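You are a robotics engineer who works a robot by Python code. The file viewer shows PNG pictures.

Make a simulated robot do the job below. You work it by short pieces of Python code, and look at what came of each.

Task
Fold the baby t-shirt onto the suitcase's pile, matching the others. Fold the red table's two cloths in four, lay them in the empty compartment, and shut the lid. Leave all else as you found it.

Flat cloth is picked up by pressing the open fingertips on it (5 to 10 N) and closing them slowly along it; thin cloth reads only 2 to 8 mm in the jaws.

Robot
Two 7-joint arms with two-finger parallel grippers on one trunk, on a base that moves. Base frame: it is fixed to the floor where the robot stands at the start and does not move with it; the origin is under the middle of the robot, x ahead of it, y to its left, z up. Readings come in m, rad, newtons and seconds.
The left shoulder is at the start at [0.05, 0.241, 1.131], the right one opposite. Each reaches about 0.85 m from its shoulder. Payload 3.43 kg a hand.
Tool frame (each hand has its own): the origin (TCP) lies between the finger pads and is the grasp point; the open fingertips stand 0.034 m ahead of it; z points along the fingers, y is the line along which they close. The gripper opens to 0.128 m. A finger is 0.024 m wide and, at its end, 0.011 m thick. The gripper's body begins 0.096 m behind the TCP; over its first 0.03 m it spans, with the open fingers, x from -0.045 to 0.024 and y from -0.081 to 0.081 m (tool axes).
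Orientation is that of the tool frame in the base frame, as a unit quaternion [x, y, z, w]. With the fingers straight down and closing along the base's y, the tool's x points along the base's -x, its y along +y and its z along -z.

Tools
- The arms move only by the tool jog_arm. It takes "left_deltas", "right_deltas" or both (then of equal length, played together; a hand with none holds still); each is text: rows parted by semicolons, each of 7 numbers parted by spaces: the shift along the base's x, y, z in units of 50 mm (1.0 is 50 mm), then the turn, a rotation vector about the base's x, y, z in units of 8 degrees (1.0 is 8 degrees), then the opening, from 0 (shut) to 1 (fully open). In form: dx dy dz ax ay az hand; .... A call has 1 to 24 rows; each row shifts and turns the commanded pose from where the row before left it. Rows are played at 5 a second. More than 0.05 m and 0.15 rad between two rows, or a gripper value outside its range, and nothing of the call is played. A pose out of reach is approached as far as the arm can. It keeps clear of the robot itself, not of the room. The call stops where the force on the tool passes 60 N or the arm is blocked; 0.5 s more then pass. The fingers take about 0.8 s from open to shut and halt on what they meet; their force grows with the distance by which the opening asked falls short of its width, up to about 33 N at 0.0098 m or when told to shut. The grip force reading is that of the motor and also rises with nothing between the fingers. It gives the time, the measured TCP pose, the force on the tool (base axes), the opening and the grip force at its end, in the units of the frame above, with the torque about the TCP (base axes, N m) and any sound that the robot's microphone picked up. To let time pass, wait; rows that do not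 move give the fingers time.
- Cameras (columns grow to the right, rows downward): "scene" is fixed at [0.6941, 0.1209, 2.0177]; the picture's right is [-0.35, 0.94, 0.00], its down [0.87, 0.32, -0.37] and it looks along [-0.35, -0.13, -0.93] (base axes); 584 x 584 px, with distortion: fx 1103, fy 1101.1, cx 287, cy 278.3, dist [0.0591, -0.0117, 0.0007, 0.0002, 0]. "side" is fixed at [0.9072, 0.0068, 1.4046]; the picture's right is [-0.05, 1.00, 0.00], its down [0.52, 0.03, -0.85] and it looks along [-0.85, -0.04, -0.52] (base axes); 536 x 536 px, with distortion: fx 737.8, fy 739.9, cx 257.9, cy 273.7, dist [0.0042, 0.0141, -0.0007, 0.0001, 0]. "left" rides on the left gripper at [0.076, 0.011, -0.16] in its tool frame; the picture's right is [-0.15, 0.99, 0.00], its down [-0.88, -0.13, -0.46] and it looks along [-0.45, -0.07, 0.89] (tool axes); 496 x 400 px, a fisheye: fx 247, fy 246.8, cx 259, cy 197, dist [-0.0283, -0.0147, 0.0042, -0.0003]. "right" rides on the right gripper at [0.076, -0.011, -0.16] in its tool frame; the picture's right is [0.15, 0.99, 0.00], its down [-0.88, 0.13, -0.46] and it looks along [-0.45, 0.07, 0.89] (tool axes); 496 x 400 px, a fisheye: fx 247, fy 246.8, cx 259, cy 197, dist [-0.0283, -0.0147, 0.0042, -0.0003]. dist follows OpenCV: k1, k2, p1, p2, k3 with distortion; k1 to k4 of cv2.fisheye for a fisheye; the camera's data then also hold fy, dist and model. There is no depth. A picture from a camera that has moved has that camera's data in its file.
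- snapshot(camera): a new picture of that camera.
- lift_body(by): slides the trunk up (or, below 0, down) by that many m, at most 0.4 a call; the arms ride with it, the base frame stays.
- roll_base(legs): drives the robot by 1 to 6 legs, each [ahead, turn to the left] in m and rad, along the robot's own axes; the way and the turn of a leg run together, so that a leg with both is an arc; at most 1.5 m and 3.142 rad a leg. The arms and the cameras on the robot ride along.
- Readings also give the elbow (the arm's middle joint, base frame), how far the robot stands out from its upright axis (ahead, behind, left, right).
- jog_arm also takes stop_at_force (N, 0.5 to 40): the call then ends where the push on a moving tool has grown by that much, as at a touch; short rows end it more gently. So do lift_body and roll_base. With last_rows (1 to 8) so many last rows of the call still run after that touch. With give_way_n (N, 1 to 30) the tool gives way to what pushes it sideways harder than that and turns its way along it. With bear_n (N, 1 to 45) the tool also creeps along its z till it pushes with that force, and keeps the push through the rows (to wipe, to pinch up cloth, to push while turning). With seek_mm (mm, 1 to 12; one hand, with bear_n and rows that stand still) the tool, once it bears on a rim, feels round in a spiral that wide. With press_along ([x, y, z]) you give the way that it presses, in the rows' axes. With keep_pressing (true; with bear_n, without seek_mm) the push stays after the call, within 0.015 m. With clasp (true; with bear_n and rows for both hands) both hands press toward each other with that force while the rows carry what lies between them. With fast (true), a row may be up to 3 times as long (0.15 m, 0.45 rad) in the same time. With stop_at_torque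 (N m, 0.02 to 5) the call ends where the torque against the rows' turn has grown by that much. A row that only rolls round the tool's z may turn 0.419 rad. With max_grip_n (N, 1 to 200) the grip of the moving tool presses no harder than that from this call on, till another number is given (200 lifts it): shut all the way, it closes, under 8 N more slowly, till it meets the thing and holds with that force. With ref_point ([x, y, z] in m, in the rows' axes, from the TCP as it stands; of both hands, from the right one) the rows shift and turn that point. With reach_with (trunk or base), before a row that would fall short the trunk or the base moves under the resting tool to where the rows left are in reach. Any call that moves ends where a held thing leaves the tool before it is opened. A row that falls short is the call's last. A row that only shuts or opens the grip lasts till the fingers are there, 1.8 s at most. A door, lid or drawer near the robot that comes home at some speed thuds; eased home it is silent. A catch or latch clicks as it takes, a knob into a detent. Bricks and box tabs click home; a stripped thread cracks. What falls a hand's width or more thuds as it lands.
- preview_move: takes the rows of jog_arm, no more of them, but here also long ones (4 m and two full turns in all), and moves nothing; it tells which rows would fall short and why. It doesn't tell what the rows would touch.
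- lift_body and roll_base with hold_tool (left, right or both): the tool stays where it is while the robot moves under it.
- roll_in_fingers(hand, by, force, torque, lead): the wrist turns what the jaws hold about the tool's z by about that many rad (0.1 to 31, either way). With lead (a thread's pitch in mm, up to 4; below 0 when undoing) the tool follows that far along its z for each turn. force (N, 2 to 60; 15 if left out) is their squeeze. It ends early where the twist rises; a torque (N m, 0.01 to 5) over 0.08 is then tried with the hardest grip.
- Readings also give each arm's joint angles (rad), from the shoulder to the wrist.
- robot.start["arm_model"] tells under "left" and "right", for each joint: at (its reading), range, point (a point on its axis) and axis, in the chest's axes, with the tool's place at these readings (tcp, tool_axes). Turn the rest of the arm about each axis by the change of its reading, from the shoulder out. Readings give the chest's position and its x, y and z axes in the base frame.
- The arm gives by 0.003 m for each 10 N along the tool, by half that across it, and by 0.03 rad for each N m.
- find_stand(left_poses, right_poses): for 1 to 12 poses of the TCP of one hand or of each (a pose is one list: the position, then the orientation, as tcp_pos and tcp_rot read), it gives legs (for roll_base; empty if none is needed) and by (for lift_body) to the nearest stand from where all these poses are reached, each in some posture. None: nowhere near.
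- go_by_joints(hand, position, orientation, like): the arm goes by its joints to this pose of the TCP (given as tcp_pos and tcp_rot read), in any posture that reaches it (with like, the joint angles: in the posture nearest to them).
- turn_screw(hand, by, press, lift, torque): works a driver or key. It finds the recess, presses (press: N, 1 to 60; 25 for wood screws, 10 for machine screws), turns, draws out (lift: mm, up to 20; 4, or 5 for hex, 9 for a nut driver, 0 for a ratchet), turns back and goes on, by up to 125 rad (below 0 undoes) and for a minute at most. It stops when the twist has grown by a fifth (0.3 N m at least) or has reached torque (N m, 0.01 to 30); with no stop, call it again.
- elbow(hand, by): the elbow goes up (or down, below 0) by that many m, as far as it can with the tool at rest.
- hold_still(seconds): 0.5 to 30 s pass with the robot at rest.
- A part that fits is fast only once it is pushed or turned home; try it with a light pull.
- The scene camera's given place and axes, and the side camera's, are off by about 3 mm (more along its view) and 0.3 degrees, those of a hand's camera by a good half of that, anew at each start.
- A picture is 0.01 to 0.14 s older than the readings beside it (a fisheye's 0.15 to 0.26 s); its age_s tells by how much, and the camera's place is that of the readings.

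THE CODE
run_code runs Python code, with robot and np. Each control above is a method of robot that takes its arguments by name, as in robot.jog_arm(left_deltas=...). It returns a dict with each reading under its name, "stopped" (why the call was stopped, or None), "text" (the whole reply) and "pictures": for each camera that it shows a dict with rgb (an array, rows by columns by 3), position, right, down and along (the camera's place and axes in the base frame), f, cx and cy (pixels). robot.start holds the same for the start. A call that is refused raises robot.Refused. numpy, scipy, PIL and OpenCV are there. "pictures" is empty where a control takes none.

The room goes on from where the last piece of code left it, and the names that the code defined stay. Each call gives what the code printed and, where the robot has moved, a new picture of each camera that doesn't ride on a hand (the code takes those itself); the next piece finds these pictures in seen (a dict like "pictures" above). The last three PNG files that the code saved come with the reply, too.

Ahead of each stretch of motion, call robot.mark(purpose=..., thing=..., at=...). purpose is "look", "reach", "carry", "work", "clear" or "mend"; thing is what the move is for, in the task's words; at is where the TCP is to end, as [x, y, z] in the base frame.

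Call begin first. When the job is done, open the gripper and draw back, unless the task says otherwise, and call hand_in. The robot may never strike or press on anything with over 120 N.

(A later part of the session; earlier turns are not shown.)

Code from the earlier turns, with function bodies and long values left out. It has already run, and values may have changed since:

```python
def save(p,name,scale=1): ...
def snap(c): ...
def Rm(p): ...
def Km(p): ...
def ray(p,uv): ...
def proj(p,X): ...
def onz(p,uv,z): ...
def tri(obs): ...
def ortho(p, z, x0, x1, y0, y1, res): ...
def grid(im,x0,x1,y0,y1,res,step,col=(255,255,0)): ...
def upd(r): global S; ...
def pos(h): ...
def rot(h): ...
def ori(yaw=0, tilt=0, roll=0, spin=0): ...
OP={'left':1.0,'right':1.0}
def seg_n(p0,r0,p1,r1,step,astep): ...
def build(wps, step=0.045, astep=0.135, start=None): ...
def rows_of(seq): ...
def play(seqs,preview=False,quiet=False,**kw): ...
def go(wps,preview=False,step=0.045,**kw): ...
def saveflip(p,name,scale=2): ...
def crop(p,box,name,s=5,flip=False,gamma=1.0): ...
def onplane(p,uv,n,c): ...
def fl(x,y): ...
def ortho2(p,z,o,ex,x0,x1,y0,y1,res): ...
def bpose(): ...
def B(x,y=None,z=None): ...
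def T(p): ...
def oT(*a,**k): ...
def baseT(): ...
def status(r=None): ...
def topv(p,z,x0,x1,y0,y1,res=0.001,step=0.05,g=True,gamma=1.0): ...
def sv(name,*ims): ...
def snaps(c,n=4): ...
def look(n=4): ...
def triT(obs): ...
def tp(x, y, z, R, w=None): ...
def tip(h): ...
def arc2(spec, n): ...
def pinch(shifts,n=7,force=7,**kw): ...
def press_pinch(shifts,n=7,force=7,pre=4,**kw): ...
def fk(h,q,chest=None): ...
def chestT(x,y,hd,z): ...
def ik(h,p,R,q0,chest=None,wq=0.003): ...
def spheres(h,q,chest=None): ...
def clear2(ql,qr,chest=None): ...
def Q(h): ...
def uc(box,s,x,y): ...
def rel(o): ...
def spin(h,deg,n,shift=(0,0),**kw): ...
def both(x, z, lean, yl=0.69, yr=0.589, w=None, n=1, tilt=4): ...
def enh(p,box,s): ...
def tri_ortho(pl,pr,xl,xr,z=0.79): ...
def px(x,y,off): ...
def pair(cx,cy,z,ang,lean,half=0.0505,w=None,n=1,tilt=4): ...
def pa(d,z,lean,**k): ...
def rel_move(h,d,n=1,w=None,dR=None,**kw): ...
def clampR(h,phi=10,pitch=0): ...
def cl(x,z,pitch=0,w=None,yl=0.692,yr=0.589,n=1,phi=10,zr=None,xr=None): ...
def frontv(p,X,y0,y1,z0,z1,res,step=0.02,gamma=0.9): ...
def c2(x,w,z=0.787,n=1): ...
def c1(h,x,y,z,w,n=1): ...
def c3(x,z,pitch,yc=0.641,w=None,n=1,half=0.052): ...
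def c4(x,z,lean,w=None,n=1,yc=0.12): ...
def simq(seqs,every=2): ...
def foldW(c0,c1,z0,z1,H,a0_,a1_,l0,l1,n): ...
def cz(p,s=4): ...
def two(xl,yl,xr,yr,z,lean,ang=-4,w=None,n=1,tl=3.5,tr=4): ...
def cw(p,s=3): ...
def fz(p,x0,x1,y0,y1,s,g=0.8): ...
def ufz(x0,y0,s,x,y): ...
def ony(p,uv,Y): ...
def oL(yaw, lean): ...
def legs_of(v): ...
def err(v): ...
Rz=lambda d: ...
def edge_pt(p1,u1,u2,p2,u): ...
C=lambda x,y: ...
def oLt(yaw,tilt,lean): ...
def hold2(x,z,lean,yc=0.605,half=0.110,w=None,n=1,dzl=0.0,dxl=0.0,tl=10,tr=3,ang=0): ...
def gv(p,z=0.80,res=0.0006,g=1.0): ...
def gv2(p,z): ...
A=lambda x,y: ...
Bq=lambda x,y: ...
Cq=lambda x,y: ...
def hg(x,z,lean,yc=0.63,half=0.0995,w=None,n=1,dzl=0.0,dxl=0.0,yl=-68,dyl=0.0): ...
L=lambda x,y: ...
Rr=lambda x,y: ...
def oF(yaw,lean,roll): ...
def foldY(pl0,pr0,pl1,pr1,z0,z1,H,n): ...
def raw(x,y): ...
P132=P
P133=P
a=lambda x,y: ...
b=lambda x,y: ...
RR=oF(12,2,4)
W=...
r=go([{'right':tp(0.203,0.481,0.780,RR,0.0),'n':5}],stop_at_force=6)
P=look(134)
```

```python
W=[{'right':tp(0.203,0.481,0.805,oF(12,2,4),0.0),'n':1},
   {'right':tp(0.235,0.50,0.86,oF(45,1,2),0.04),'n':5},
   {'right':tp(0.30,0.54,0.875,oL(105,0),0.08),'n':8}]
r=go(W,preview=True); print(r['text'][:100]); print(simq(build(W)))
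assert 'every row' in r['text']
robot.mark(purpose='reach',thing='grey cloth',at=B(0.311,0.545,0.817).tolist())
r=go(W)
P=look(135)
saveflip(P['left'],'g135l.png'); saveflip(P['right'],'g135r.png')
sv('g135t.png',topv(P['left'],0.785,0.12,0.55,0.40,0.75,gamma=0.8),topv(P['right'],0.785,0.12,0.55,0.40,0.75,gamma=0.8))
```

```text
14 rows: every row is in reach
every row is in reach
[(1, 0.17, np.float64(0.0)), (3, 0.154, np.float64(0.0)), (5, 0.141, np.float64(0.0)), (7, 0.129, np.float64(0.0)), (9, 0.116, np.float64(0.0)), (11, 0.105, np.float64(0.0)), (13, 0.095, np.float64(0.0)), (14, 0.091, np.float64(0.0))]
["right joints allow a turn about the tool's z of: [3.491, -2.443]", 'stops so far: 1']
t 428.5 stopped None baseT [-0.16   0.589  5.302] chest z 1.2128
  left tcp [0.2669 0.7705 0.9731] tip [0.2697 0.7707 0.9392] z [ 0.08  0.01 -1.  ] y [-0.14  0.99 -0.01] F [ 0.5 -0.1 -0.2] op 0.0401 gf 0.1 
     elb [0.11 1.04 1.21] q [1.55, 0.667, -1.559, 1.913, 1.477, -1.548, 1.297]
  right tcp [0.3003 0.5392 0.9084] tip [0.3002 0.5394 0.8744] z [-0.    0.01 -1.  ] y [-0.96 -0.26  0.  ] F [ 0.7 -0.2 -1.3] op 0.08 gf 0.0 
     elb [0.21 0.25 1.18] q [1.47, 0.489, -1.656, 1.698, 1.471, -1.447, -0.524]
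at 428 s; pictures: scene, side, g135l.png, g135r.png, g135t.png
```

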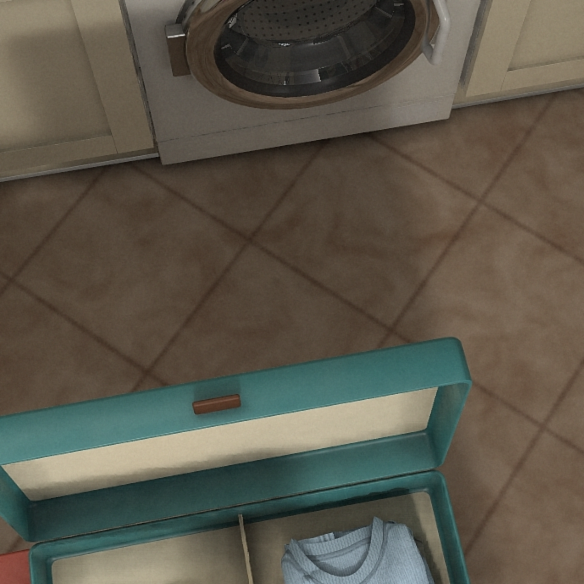

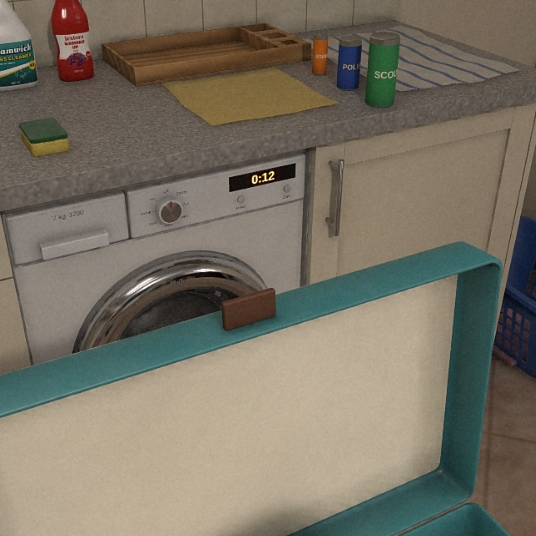

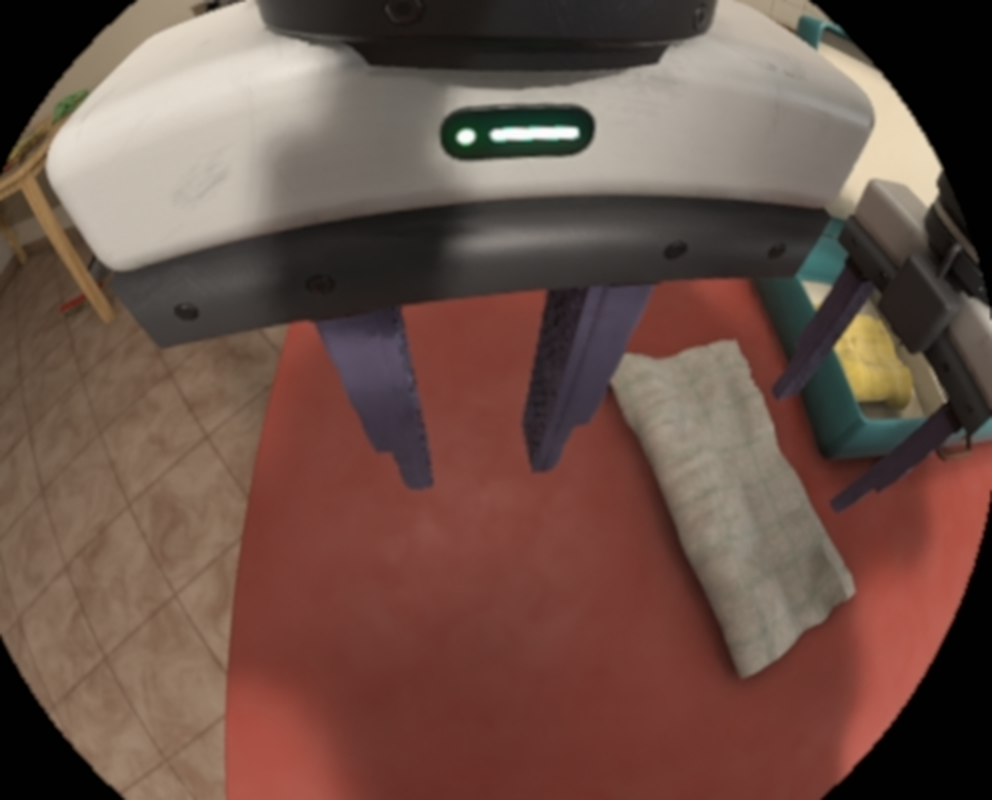

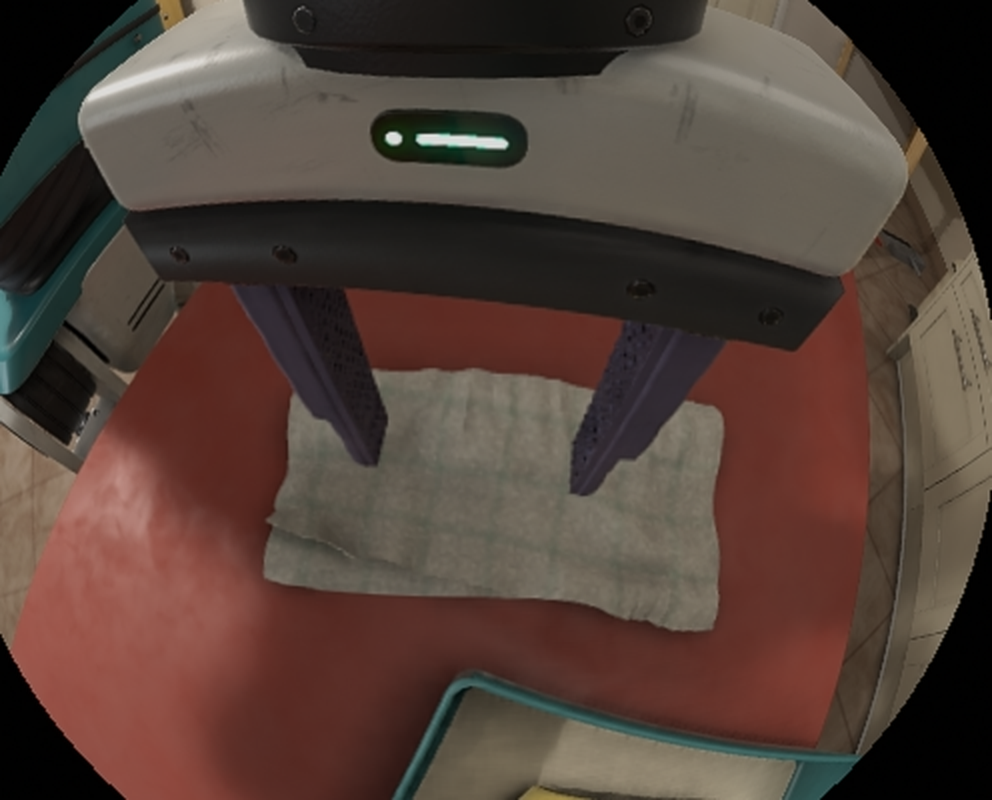

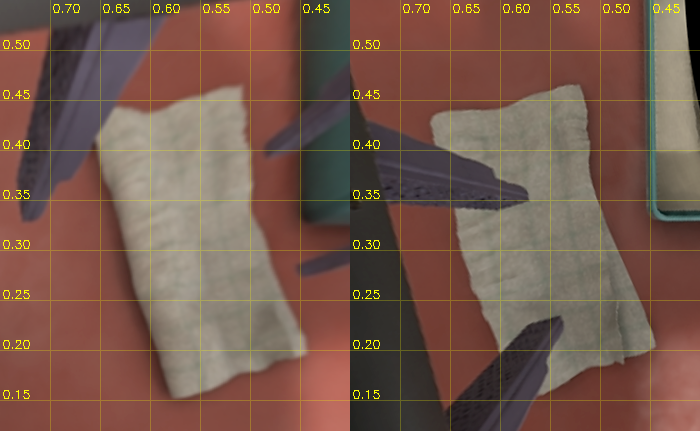

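```python
P135=P
sv('g135z.png',fz(P['right'],120,375,170,330,4,1.0))
sv('g135y.png',fz(P['left'],295,445,160,350,5,1.0))
for nm,uv in [('near lower',(264,577)),('near upper',(266,520)),('far upper',(714,629)),('far fold',(721,410)),('near fold',(293,395)),('mid open',(490,598)),('mid fold',(500,373)),('far mid',(716,500)),('near mid',(286,470))]:
    print(nm,[np.round(T(onz(P['right'],fl(*uv),z)[0]),3) for z in (0.784,0.795)])
```

```text
near lower [array([0.203, 0.445, 0.784]), array([0.208, 0.446, 0.795])]
near upper [array([0.186, 0.477, 0.784]), array([0.192, 0.477, 0.795])]
far upper [array([0.467, 0.522, 0.784]), array([0.462, 0.52 , 0.795])]
far fold [array([0.434, 0.67 , 0.784]), array([0.43 , 0.662, 0.795])]
near fold [array([0.155, 0.561, 0.784]), array([0.162, 0.557, 0.795])]
mid open [array([0.33 , 0.495, 0.784]), array([0.33 , 0.494, 0.795])]
mid fold [array([0.279, 0.633, 0.784]), array([0.281, 0.626, 0.795])]
far mid [array([0.444, 0.603, 0.784]), array([0.44 , 0.598, 0.795])]
near mid [array([0.181, 0.512, 0.784]), array([0.187, 0.511, 0.795])]
at 428 s; pictures: g135z.png, g135y.png
```

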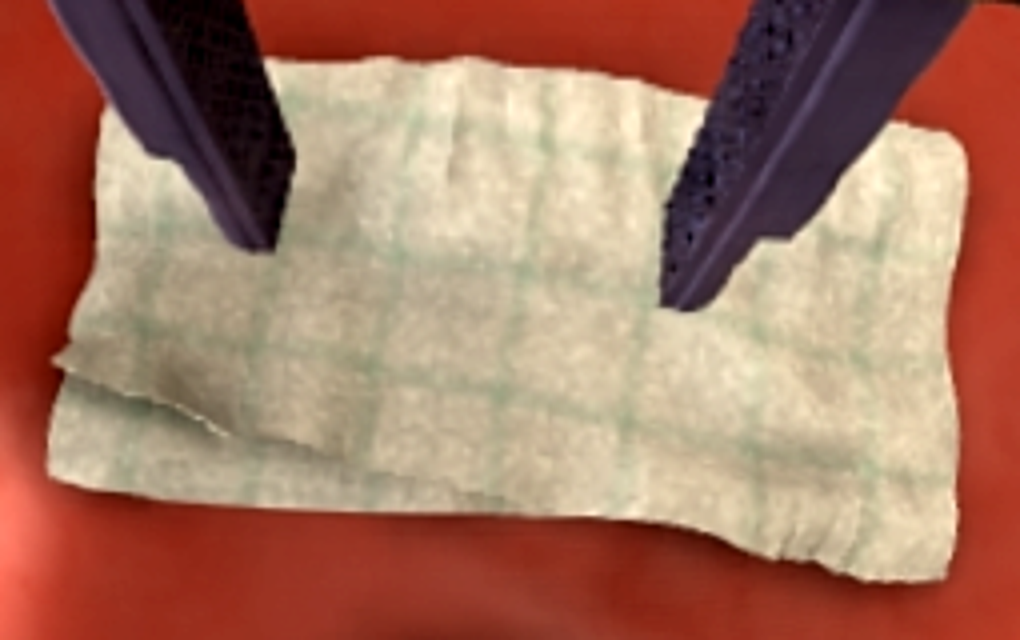

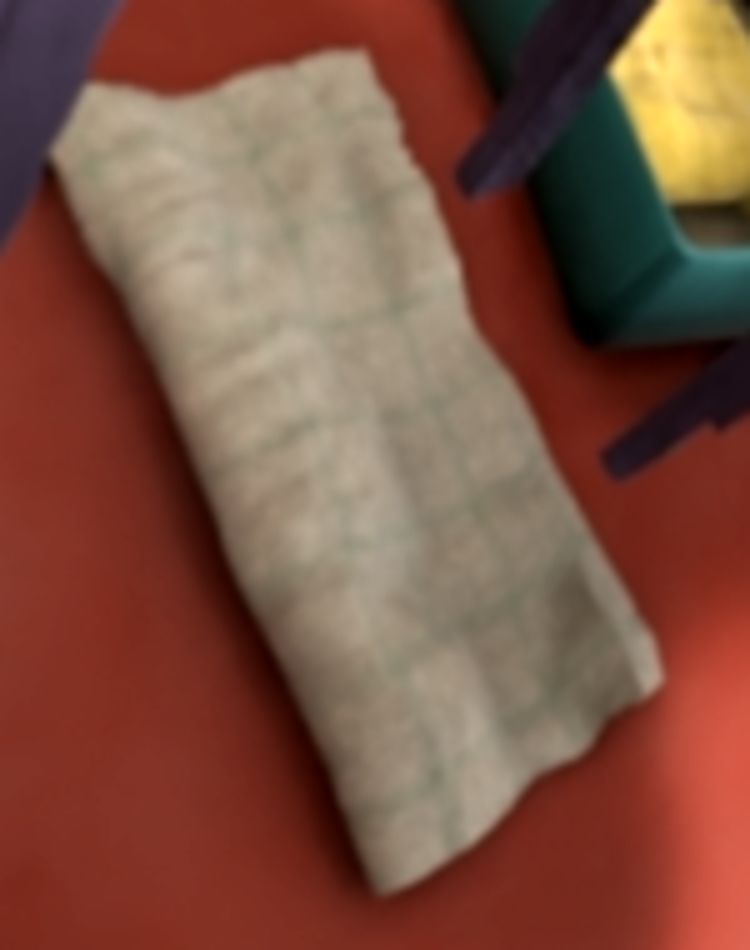

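```python
W=[{'right':tp(0.3116,0.5524,0.81,oL(106,0),0.08),'n':3},{'right':tp(0.3116,0.5524,0.7855,oL(106,0),0.08),'n':2}]
r=go(W,preview=True); print(r['text'][:100]); print(simq(build(W)))
assert 'every row' in r['text']
robot.mark(purpose='reach',thing='grey cloth',at=B(0.3116,0.5524,0.817).tolist())
r=go(W,quiet=True)
print(np.round(tip('right'),4))
robot.mark(purpose='work',thing='grey cloth',at=B(0.3116,0.5524,0.816).tolist())
r=press_pinch({'right':(0,0)},n=11,force=10,pre=4)
P=look(136)
saveflip(P['left'],'g136l.png'); saveflip(P['right'],'g136r.png')
sv('g136z.png',fz(P['right'],120,375,170,370,4,1.0))
```

```text
5 rows: every row is in reach
every row is in reach
[(1, 0.084, np.float64(0.0)), (3, 0.076, np.float64(0.0)), (5, 0.08, np.float64(0.0)), (5, 0.08, np.float64(0.0))]
["right joints allow a turn about the tool's z of: [3.665, -2.443]", 'stops so far: 1']
[0.3108 0.5523 0.7851]
["right joints allow a turn about the tool's z of: [3.665, -2.443]", 'stops so far: 1']
t 440.7 stopped None baseT [-0.16   0.589  5.302] chest z 1.2112
  left tcp [0.2664 0.7707 0.973 ] tip [0.2693 0.7709 0.9391] z [ 0.08  0.01 -1.  ] y [-0.14  0.99 -0.  ] F [0.2 0.6 0. ] op 0.0401 gf 0.0 
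     elb [0.11 1.04 1.21] q [1.552, 0.667, -1.559, 1.913, 1.478, -1.55, 1.297]
  right tcp [0.3116 0.5534 0.8157] tip [0.3119 0.5535 0.7817] z [ 0.01  0.   -1.  ] y [-0.96 -0.27 -0.01] F [1.6 0.5 8.2] op 0.0062 gf 9.8 
     elb [0.21 0.28 1.14] q [1.325, 0.391, -1.742, 1.517, 1.346, -1.293, -0.578]
at 441 s; pictures: scene, side, g136l.png, g136r.png, g136z.png
```

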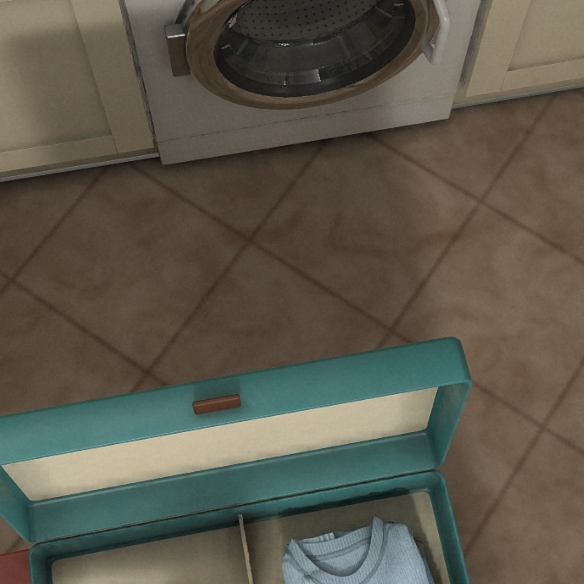

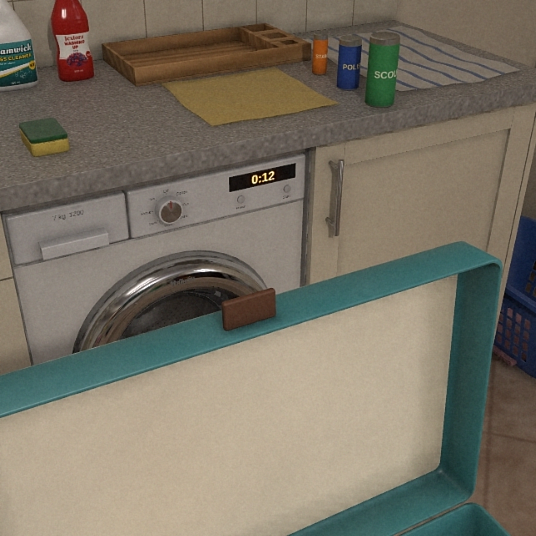

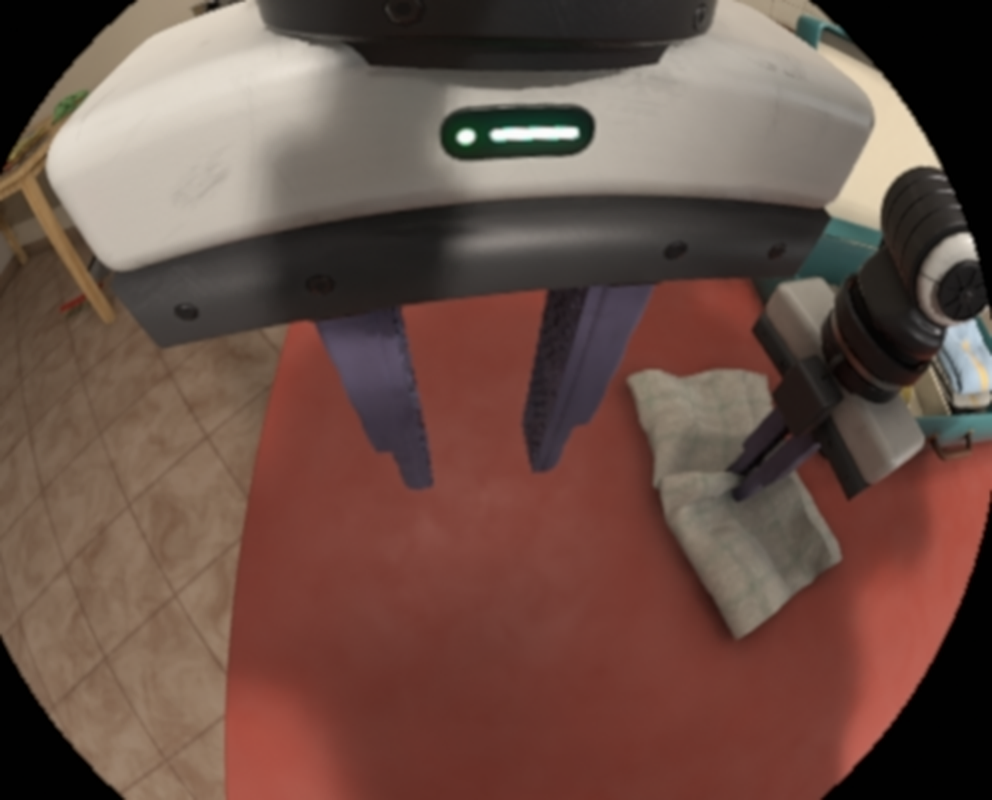

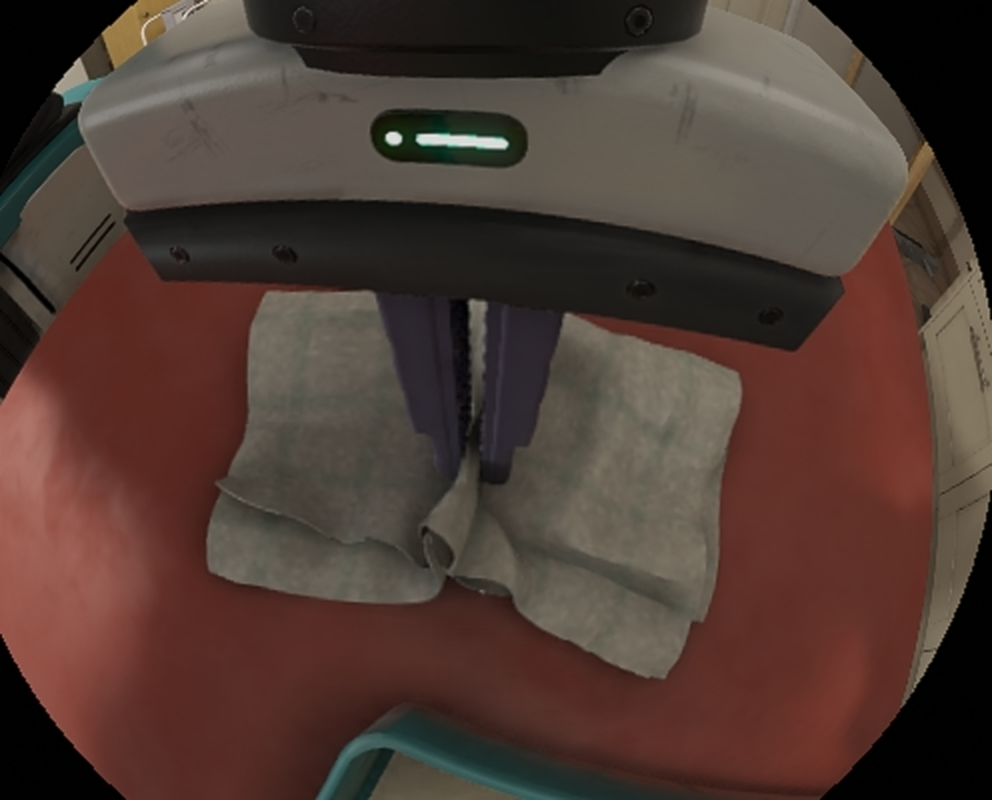

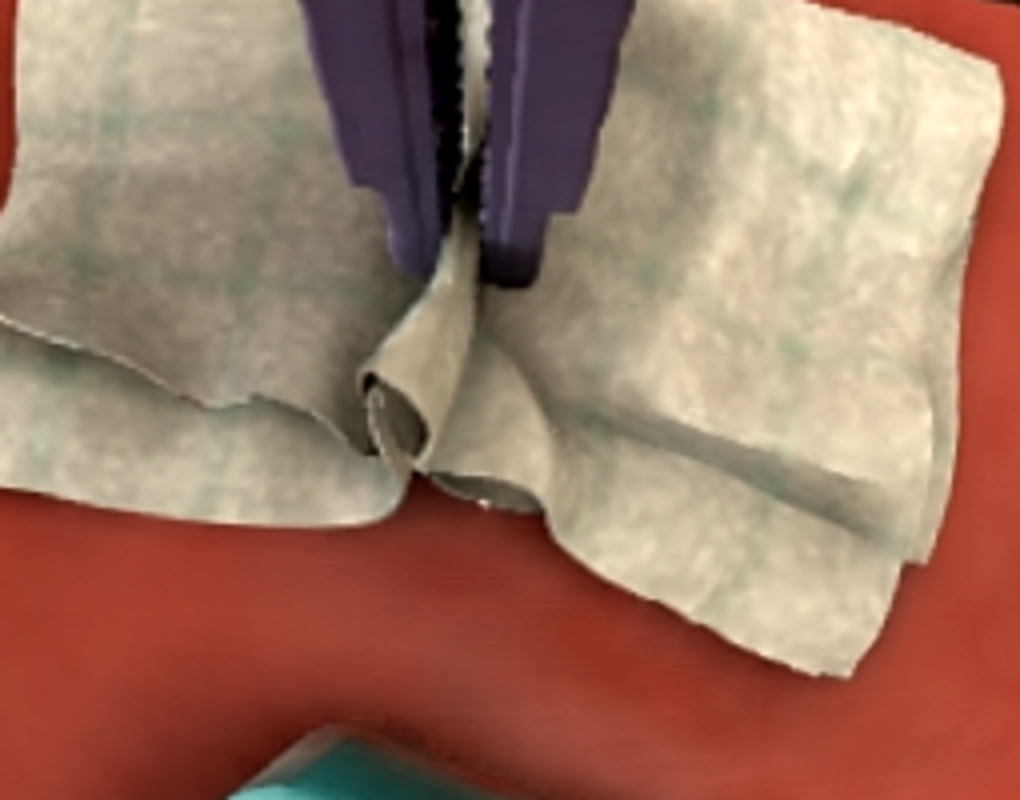

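```python
print(OP)
P136=P
c=np.array([0.3119,0.5535]); u=np.array([0.961,0.276]); v=np.array([-0.276,0.961])
for nm,uv in [('near lower',(208,568)),('near upper',(217,483)),('far upper',(665,677)),('far lower',(704,621)),('far fold',(740,375)),('near fold',(264,294)),('far mid',(720,490)),('near mid',(246,420))]:
    q=T(onz(P['right'],fl(*uv),0.785)[0]); print(nm,np.round(q,3),round((q[:2]-c)@u,3),round((q[:2]-c)@v,3))
P=look(137)
sv('g137z.png',fz(P['right'],170,320,170,320,6,1.0))
```

```text
{'left': 0.3125, 'right': 0.0}
near lower [0.233 0.455 0.785] -0.102 -0.073
near upper [0.216 0.49  0.785] -0.11 -0.035
far upper [0.421 0.495 0.785] 0.089 -0.086
far lower [0.429 0.522 0.785] 0.104 -0.063
far fold [0.419 0.645 0.785] 0.128 0.058
near fold [0.173 0.587 0.785] -0.124 0.07
far mid [0.42  0.58  0.785] 0.111 -0.004
near mid [0.212 0.522 0.785] -0.105 -0.003
at 441 s; pictures: g137z.png
```

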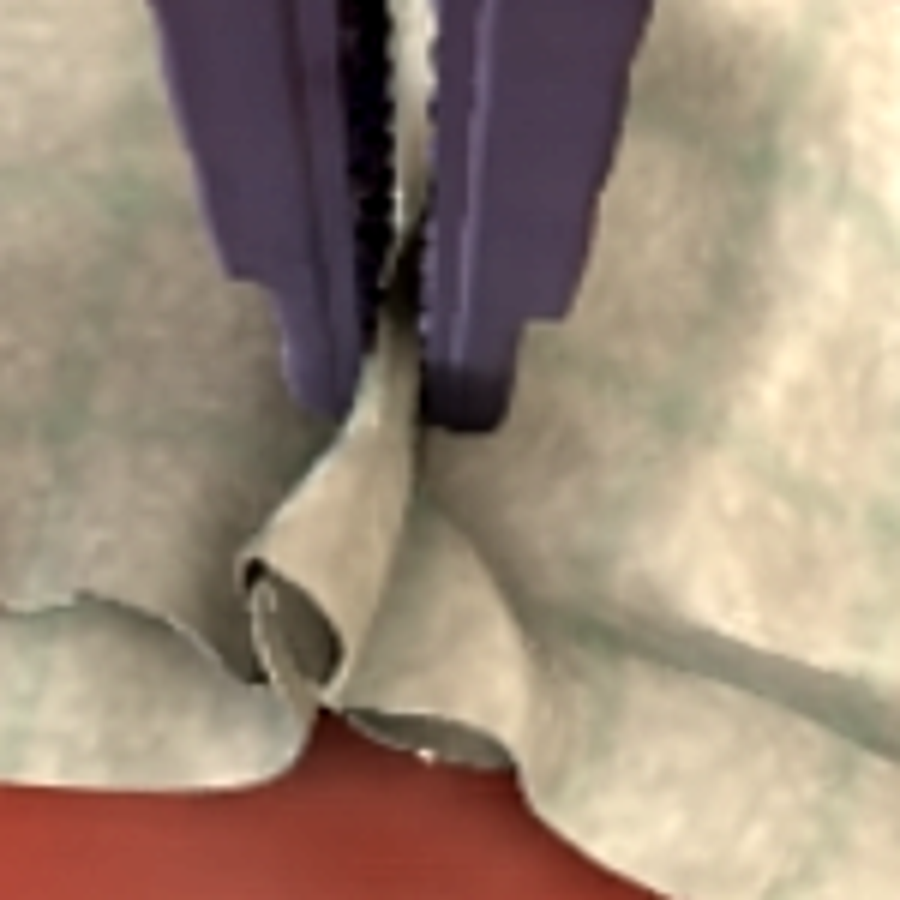

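```python
r=robot.jog_arm(right_deltas='0 0 0 0 0 0 0; 0 0 0 0 0 0 0')
upd(r); status()
P=look(138)
sv('g138z.png',fz(P['right'],170,320,170,320,6,1.0))
```

```text
t 441.2 stopped None baseT [-0.16   0.589  5.302] chest z 1.2112
  left tcp [0.2664 0.7707 0.9731] tip [0.2693 0.7709 0.9392] z [ 0.08  0.01 -1.  ] y [-0.14  0.99 -0.  ] F [0.2 0.6 0. ] op 0.0401 gf 0.0 
     elb [0.11 1.04 1.21] q [1.552, 0.667, -1.559, 1.913, 1.478, -1.55, 1.297]
  right tcp [0.3116 0.5534 0.8157] tip [0.3119 0.5536 0.7817] z [ 0.01  0.01 -1.  ] y [-0.96 -0.27 -0.01] F [ 1.2 -0.   8.8] op 0.0062 gf 9.5 
     elb [0.21 0.28 1.14] q [1.325, 0.391, -1.742, 1.518, 1.346, -1.292, -0.578]
at 441 s; pictures: scene, side, g138z.png
```

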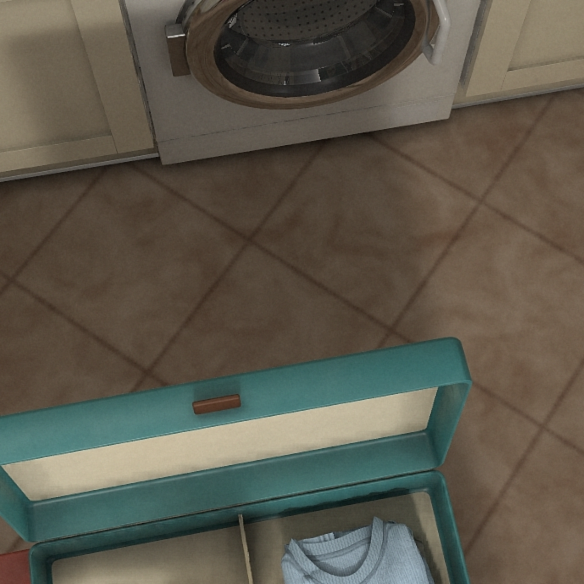

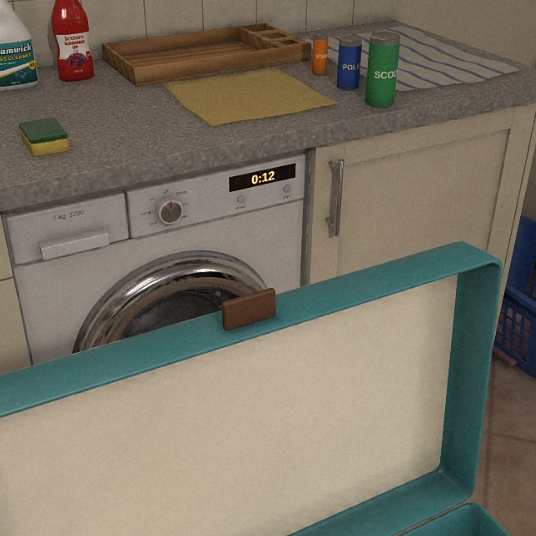

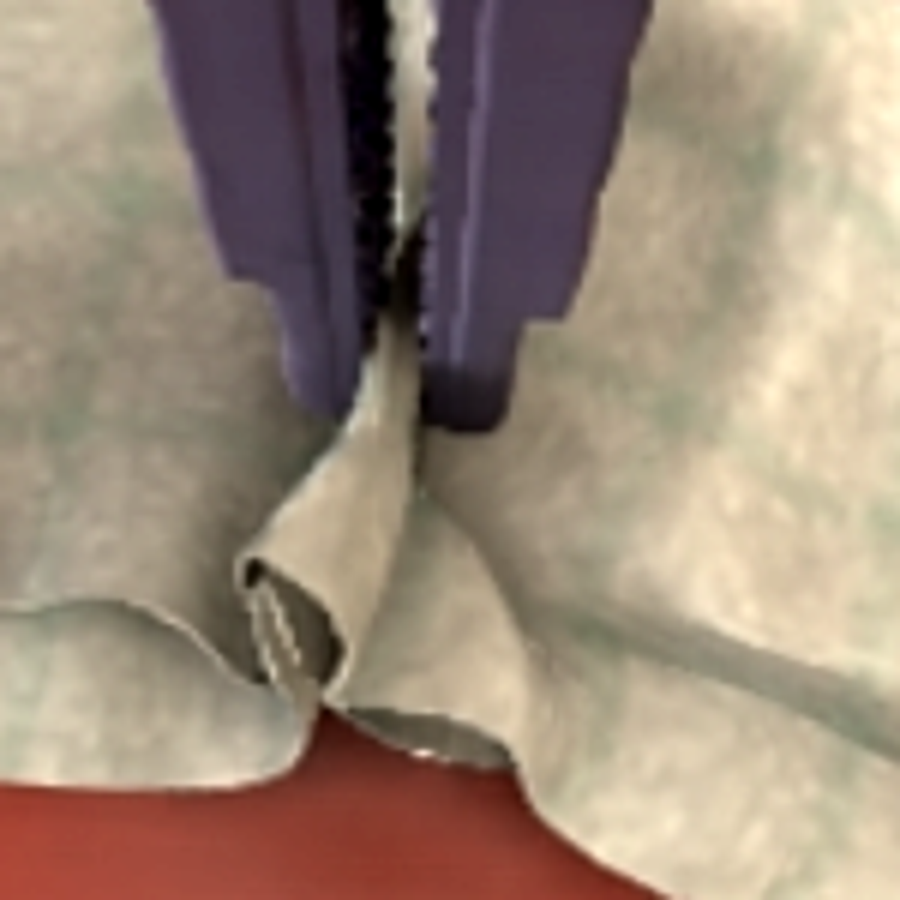

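```python
r=robot.jog_arm(right_deltas='0 0 0 0 0 0 0; 0 0 0 0 0 0 0',max_grip_n=200)
upd(r); status(); print(r['text'][:1500])
```

```text
t 441.7 stopped None baseT [-0.16   0.589  5.302] chest z 1.2112
  left tcp [0.2664 0.7707 0.9731] tip [0.2693 0.7709 0.9392] z [ 0.08  0.01 -1.  ] y [-0.14  0.99 -0.  ] F [0.2 0.6 0.1] op 0.0401 gf 0.0 
     elb [0.11 1.04 1.21] q [1.552, 0.667, -1.559, 1.913, 1.478, -1.55, 1.297]
  right tcp [0.3116 0.5534 0.8157] tip [0.3119 0.5536 0.7817] z [ 0.01  0.01 -1.  ] y [-0.96 -0.27 -0.01] F [1.1 0.1 8.8] op 0.0062 gf 9.2 
     elb [0.21 0.28 1.14] q [1.325, 0.391, -1.742, 1.518, 1.346, -1.292, -0.578]
t: 441.7
left_tcp_pos: [1.0693, -0.3032, 0.9731]
left_tcp_rot: [0.941, 0.335, -0.04, 0.012]
left_contact_force: [0.1, -0.6, 0.1]
left_mean force: [0.07, -0.58, 0.04]
left_ft_torque: [0.06, -0.12, 0.08]
left_opening: 0.0401
left_finger_force: 0.0
left_joint angles: [1.552, 0.667, -1.559, 1.913, 1.478, -1.55, 1.297]
left_elbow: [1.342, -0.448, 1.206]
right_tcp_pos: [0.9186, -0.1402, 0.8157]
right_tcp_rot: [0.367, 0.93, -0.005, 0.0]
right_contact_force: [-0.9, -0.7, 8.8]
right_mean force: [-0.96, -0.68, 8.72]
right_ft_torque: [-0.03, -0.27, 0.18]
right_opening: 0.0062
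right_finger_force: 9.2
right_joint angles: [1.325, 0.391, -1.742, 1.518, 1.346, -1.292, -0.578]
right_elbow: [0.869, 0.146, 1.136]
right joints allow a turn about the tool's z of: [3.665, -2.443]
trunk travel left (down, up): [-0.383, 0.018]
robot x, y, heading: [1.3411, 0.072, -2.508]
stands out: [0.53, 0.28, 0.48, 0.41]
chest position: [1.3415, 0.0693, 1.2112]
chest axes: [[-0.8053, -0.5928, 0.0007], [0.5928, -0.8053, -0.0002], [0.0006, 0.0003, 1.0]]
stops so far: 1
at 442 s; pictures: scene, side
```

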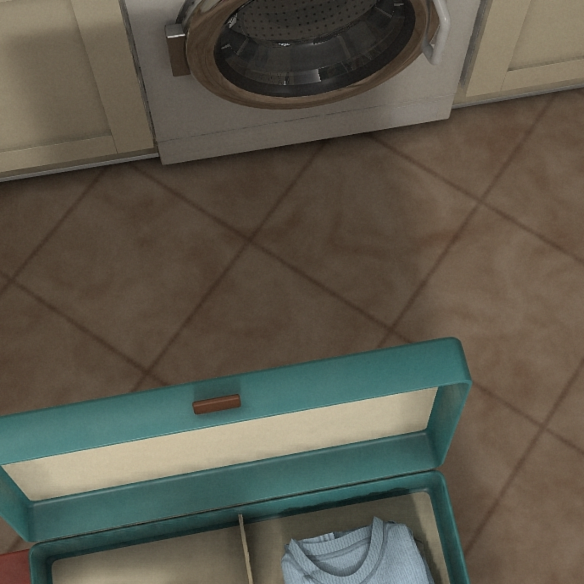

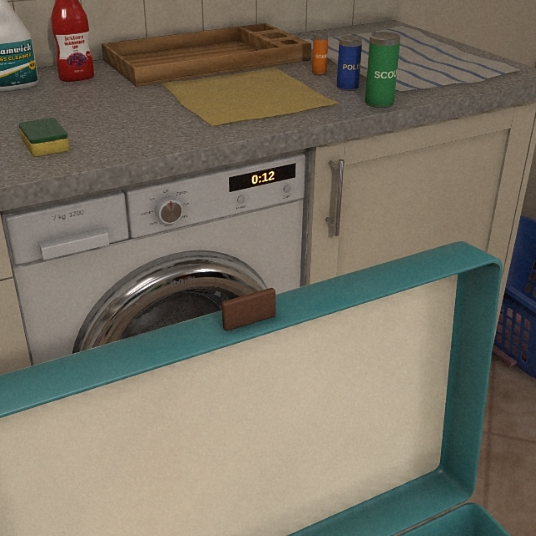

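```python
robot.mark(purpose='mend',thing='grey cloth',at=B(0.3116,0.5534,0.816).tolist())
r=robot.jog_arm(right_deltas='0 0 0 0 0 0 0.075; 0 0 0 0 0 0 0; 0 0 0 0 0 0 0')
upd(r); status()
P=look(139)
sv('g139z.png',fz(P['right'],170,320,170,320,6,1.0))
```

```text
t 452.6 stopped None baseT [-0.16   0.589  5.302] chest z 1.2112
  left tcp [0.2667 0.7706 0.9729] tip [0.2695 0.7708 0.939 ] z [ 0.08  0.01 -1.  ] y [-0.14  0.99 -0.01] F [0.3 0.4 0.2] op 0.0401 gf 0.1 
     elb [0.11 1.04 1.21] q [1.552, 0.667, -1.559, 1.913, 1.478, -1.55, 1.297]
  right tcp [0.3117 0.5534 0.816 ] tip [0.312  0.5535 0.782 ] z [ 0.01  0.   -1.  ] y [-0.96 -0.27 -0.01] F [ 0.8 -1.3  3. ] op 0.0033 gf 10.7 
     elb [0.21 0.28 1.14] q [1.325, 0.393, -1.742, 1.52, 1.344, -1.293, -0.576]
at 453 s; pictures: scene, side, g139z.png
```

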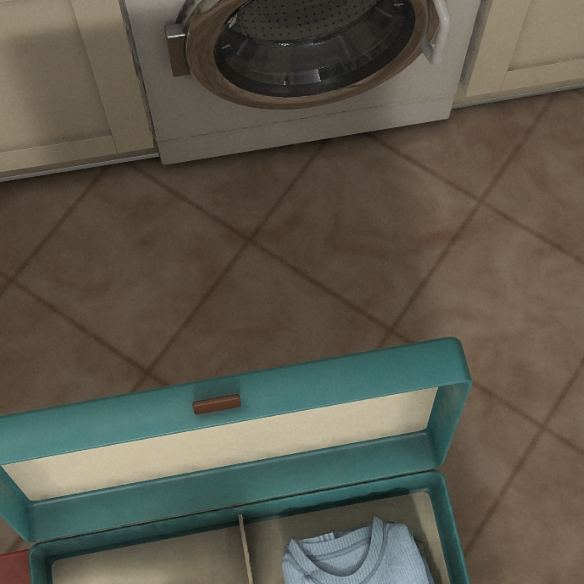

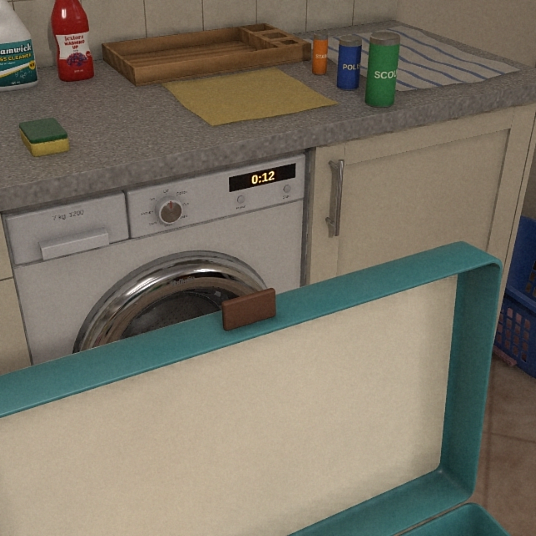

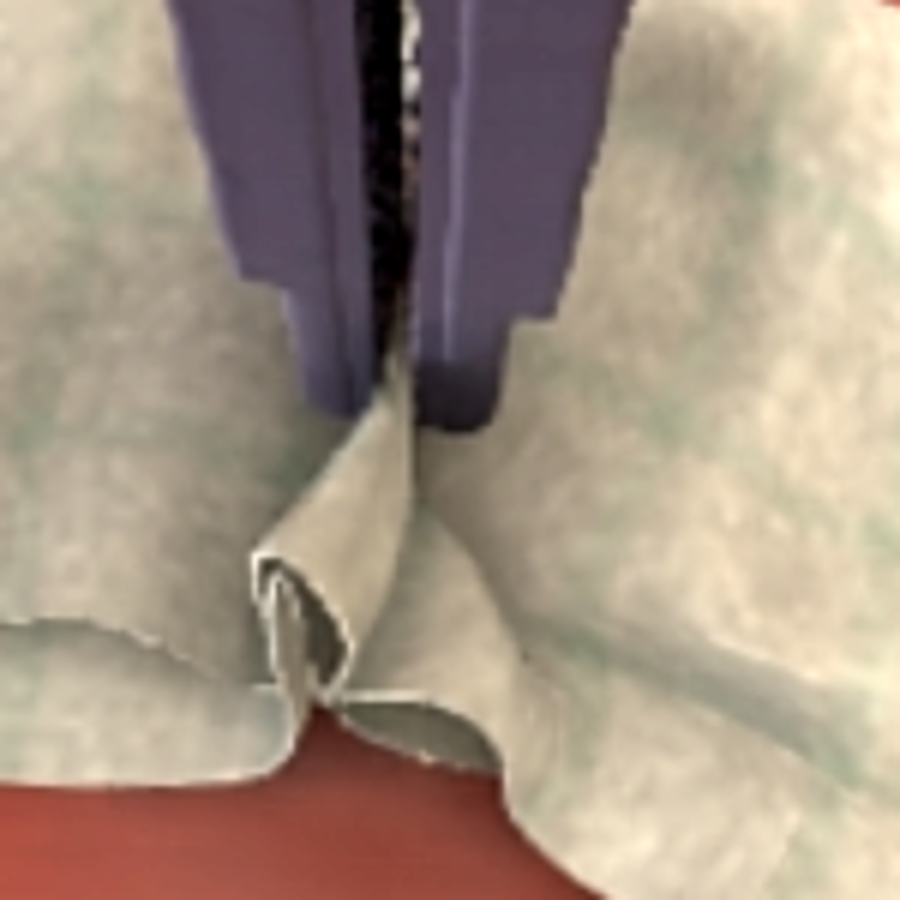

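```python
W=[{'right':tp(0.312,0.5535,0.80,oL(106,0),0.0),'n':2},
   {'right':tp(0.312,0.5535,0.90,oL(105,0),0.0),'n':6},
   {'right':tp(0.335,0.535,0.985,oL(96,0),0.0),'n':5}]
r=go(W,preview=True); print(r['text'][:100]); print(simq(build(W)))
assert 'every row' in r['text']
robot.mark(purpose='work',thing='grey cloth',at=B(0.335,0.535,1.019).tolist())
r=go(W)
P=look(140)
saveflip(P['left'],'g140l.png'); saveflip(P['right'],'g140r.png')
```

```text
13 rows: every row is in reach
every row is in reach
[(1, 0.078, np.float64(0.0)), (3, 0.075, np.float64(0.0)), (5, 0.076, np.float64(0.0)), (7, 0.084, np.float64(0.0)), (9, 0.093, np.float64(0.0)), (11, 0.1, np.float64(0.0)), (13, 0.114, np.float64(0.0)), (13, 0.114, np.float64(0.0))]
["right joints allow a turn about the tool's z of: [3.491, -2.443]", 'stops so far: 1']
t 455.6 stopped None baseT [-0.16   0.589  5.302] chest z 1.2107
  left tcp [0.2669 0.7707 0.9728] tip [0.2697 0.7708 0.9389] z [ 0.08  0.01 -1.  ] y [-0.14  0.99 -0.01] F [0.1 0.2 0. ] op 0.0401 gf 0.2 
     elb [0.11 1.04 1.21] q [1.552, 0.667, -1.557, 1.913, 1.48, -1.55, 1.297]
  right tcp [0.3343 0.5333 1.0143] tip [0.334  0.5332 0.9803] z [-0.01 -0.   -1.  ] y [-0.99 -0.1   0.01] F [ 0.6  0.1 -3.6] op 0.0031 gf 10.5 
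     elb [0.21 0.26 1.23] q [1.63, 0.463, -1.529, 1.567, 1.632, -1.648, -0.473]
at 456 s; pictures: scene, side, g140l.png, g140r.png
```

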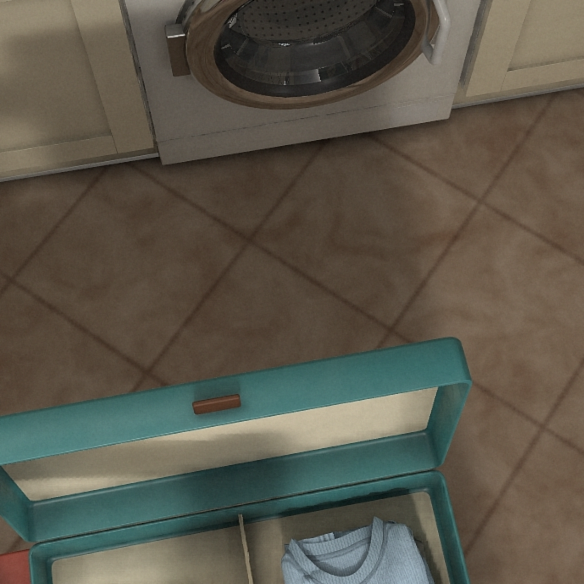

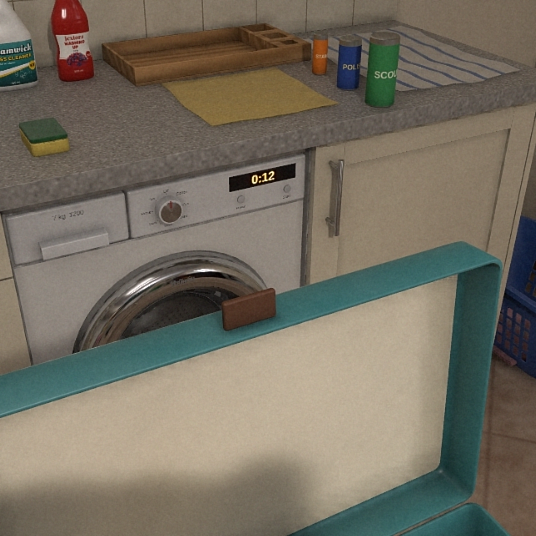

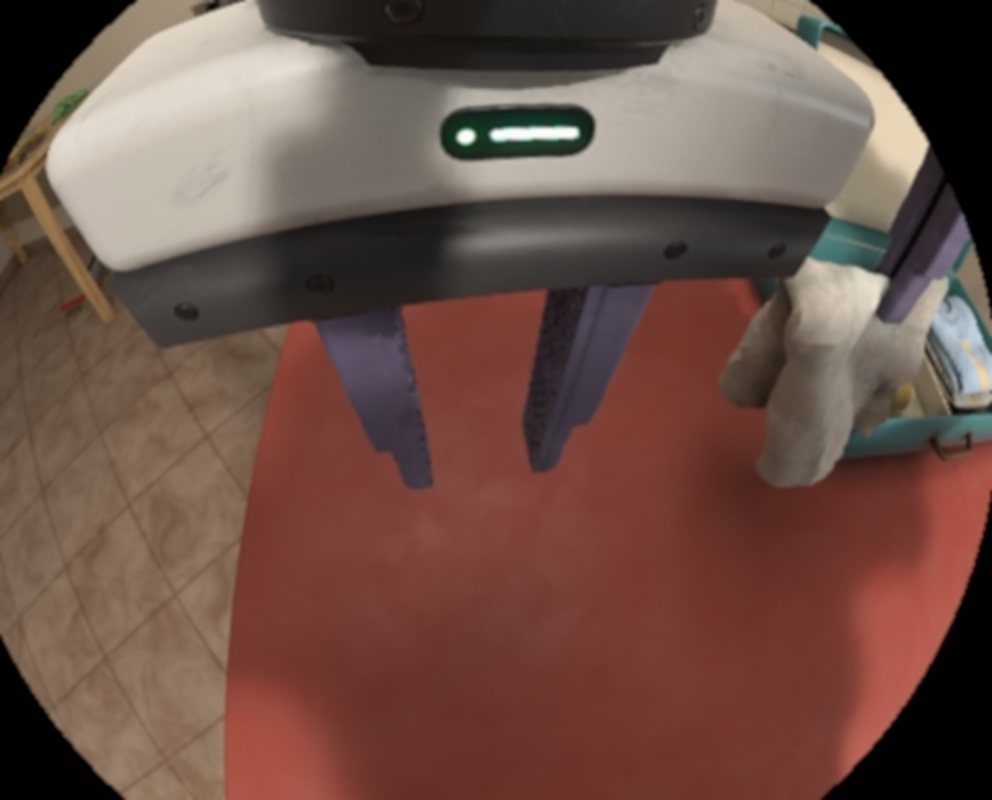

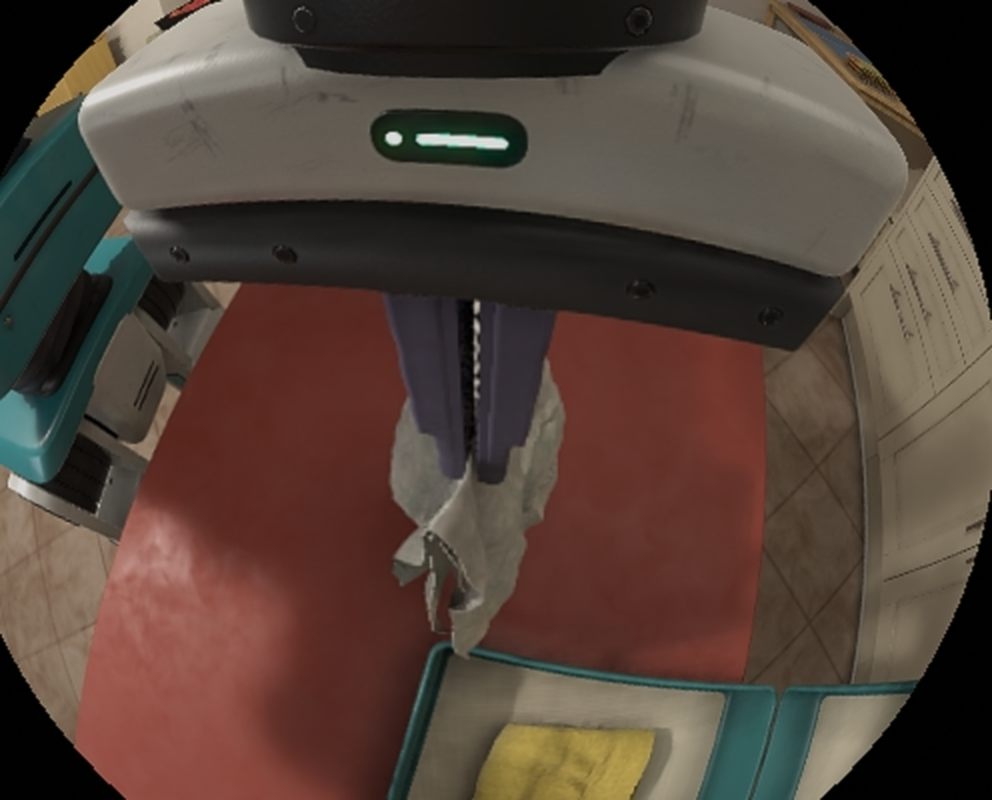

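```python
P140=P
sv('g140z.png',fz(P['right'],170,320,165,340,5,1.0))
sv('g140y.png',fz(P['left'],345,490,110,260,6,1.0))
for nm,uv in [('near half fold-end',(785,486)),('far half fold-end',(735,404)),('open low',(872,430)),('ridge fold end',(790,285))]:
    print(nm,[np.round(T(onz(P['left'],fl(*uv),z)[0]),3) for z in (0.85,0.87,0.89,0.98)])
```

```text
near half fold-end [array([0.28 , 0.556, 0.85 ]), array([0.273, 0.571, 0.87 ]), array([0.265, 0.587, 0.89 ]), array([0.232, 0.658, 0.98 ])]
far half fold-end [array([0.348, 0.581, 0.85 ]), array([0.336, 0.595, 0.87 ]), array([0.323, 0.609, 0.89 ]), array([0.267, 0.671, 0.98 ])]
open low [array([0.321, 0.436, 0.85 ]), array([0.311, 0.46 , 0.87 ]), array([0.3  , 0.485, 0.89 ]), array([0.253, 0.594, 0.98 ])]
ridge fold end [array([0.484, 0.463, 0.85 ]), array([0.462, 0.485, 0.87 ]), array([0.44 , 0.508, 0.89 ]), array([0.339, 0.608, 0.98 ])]
at 456 s; pictures: g140z.png, g140y.png
```

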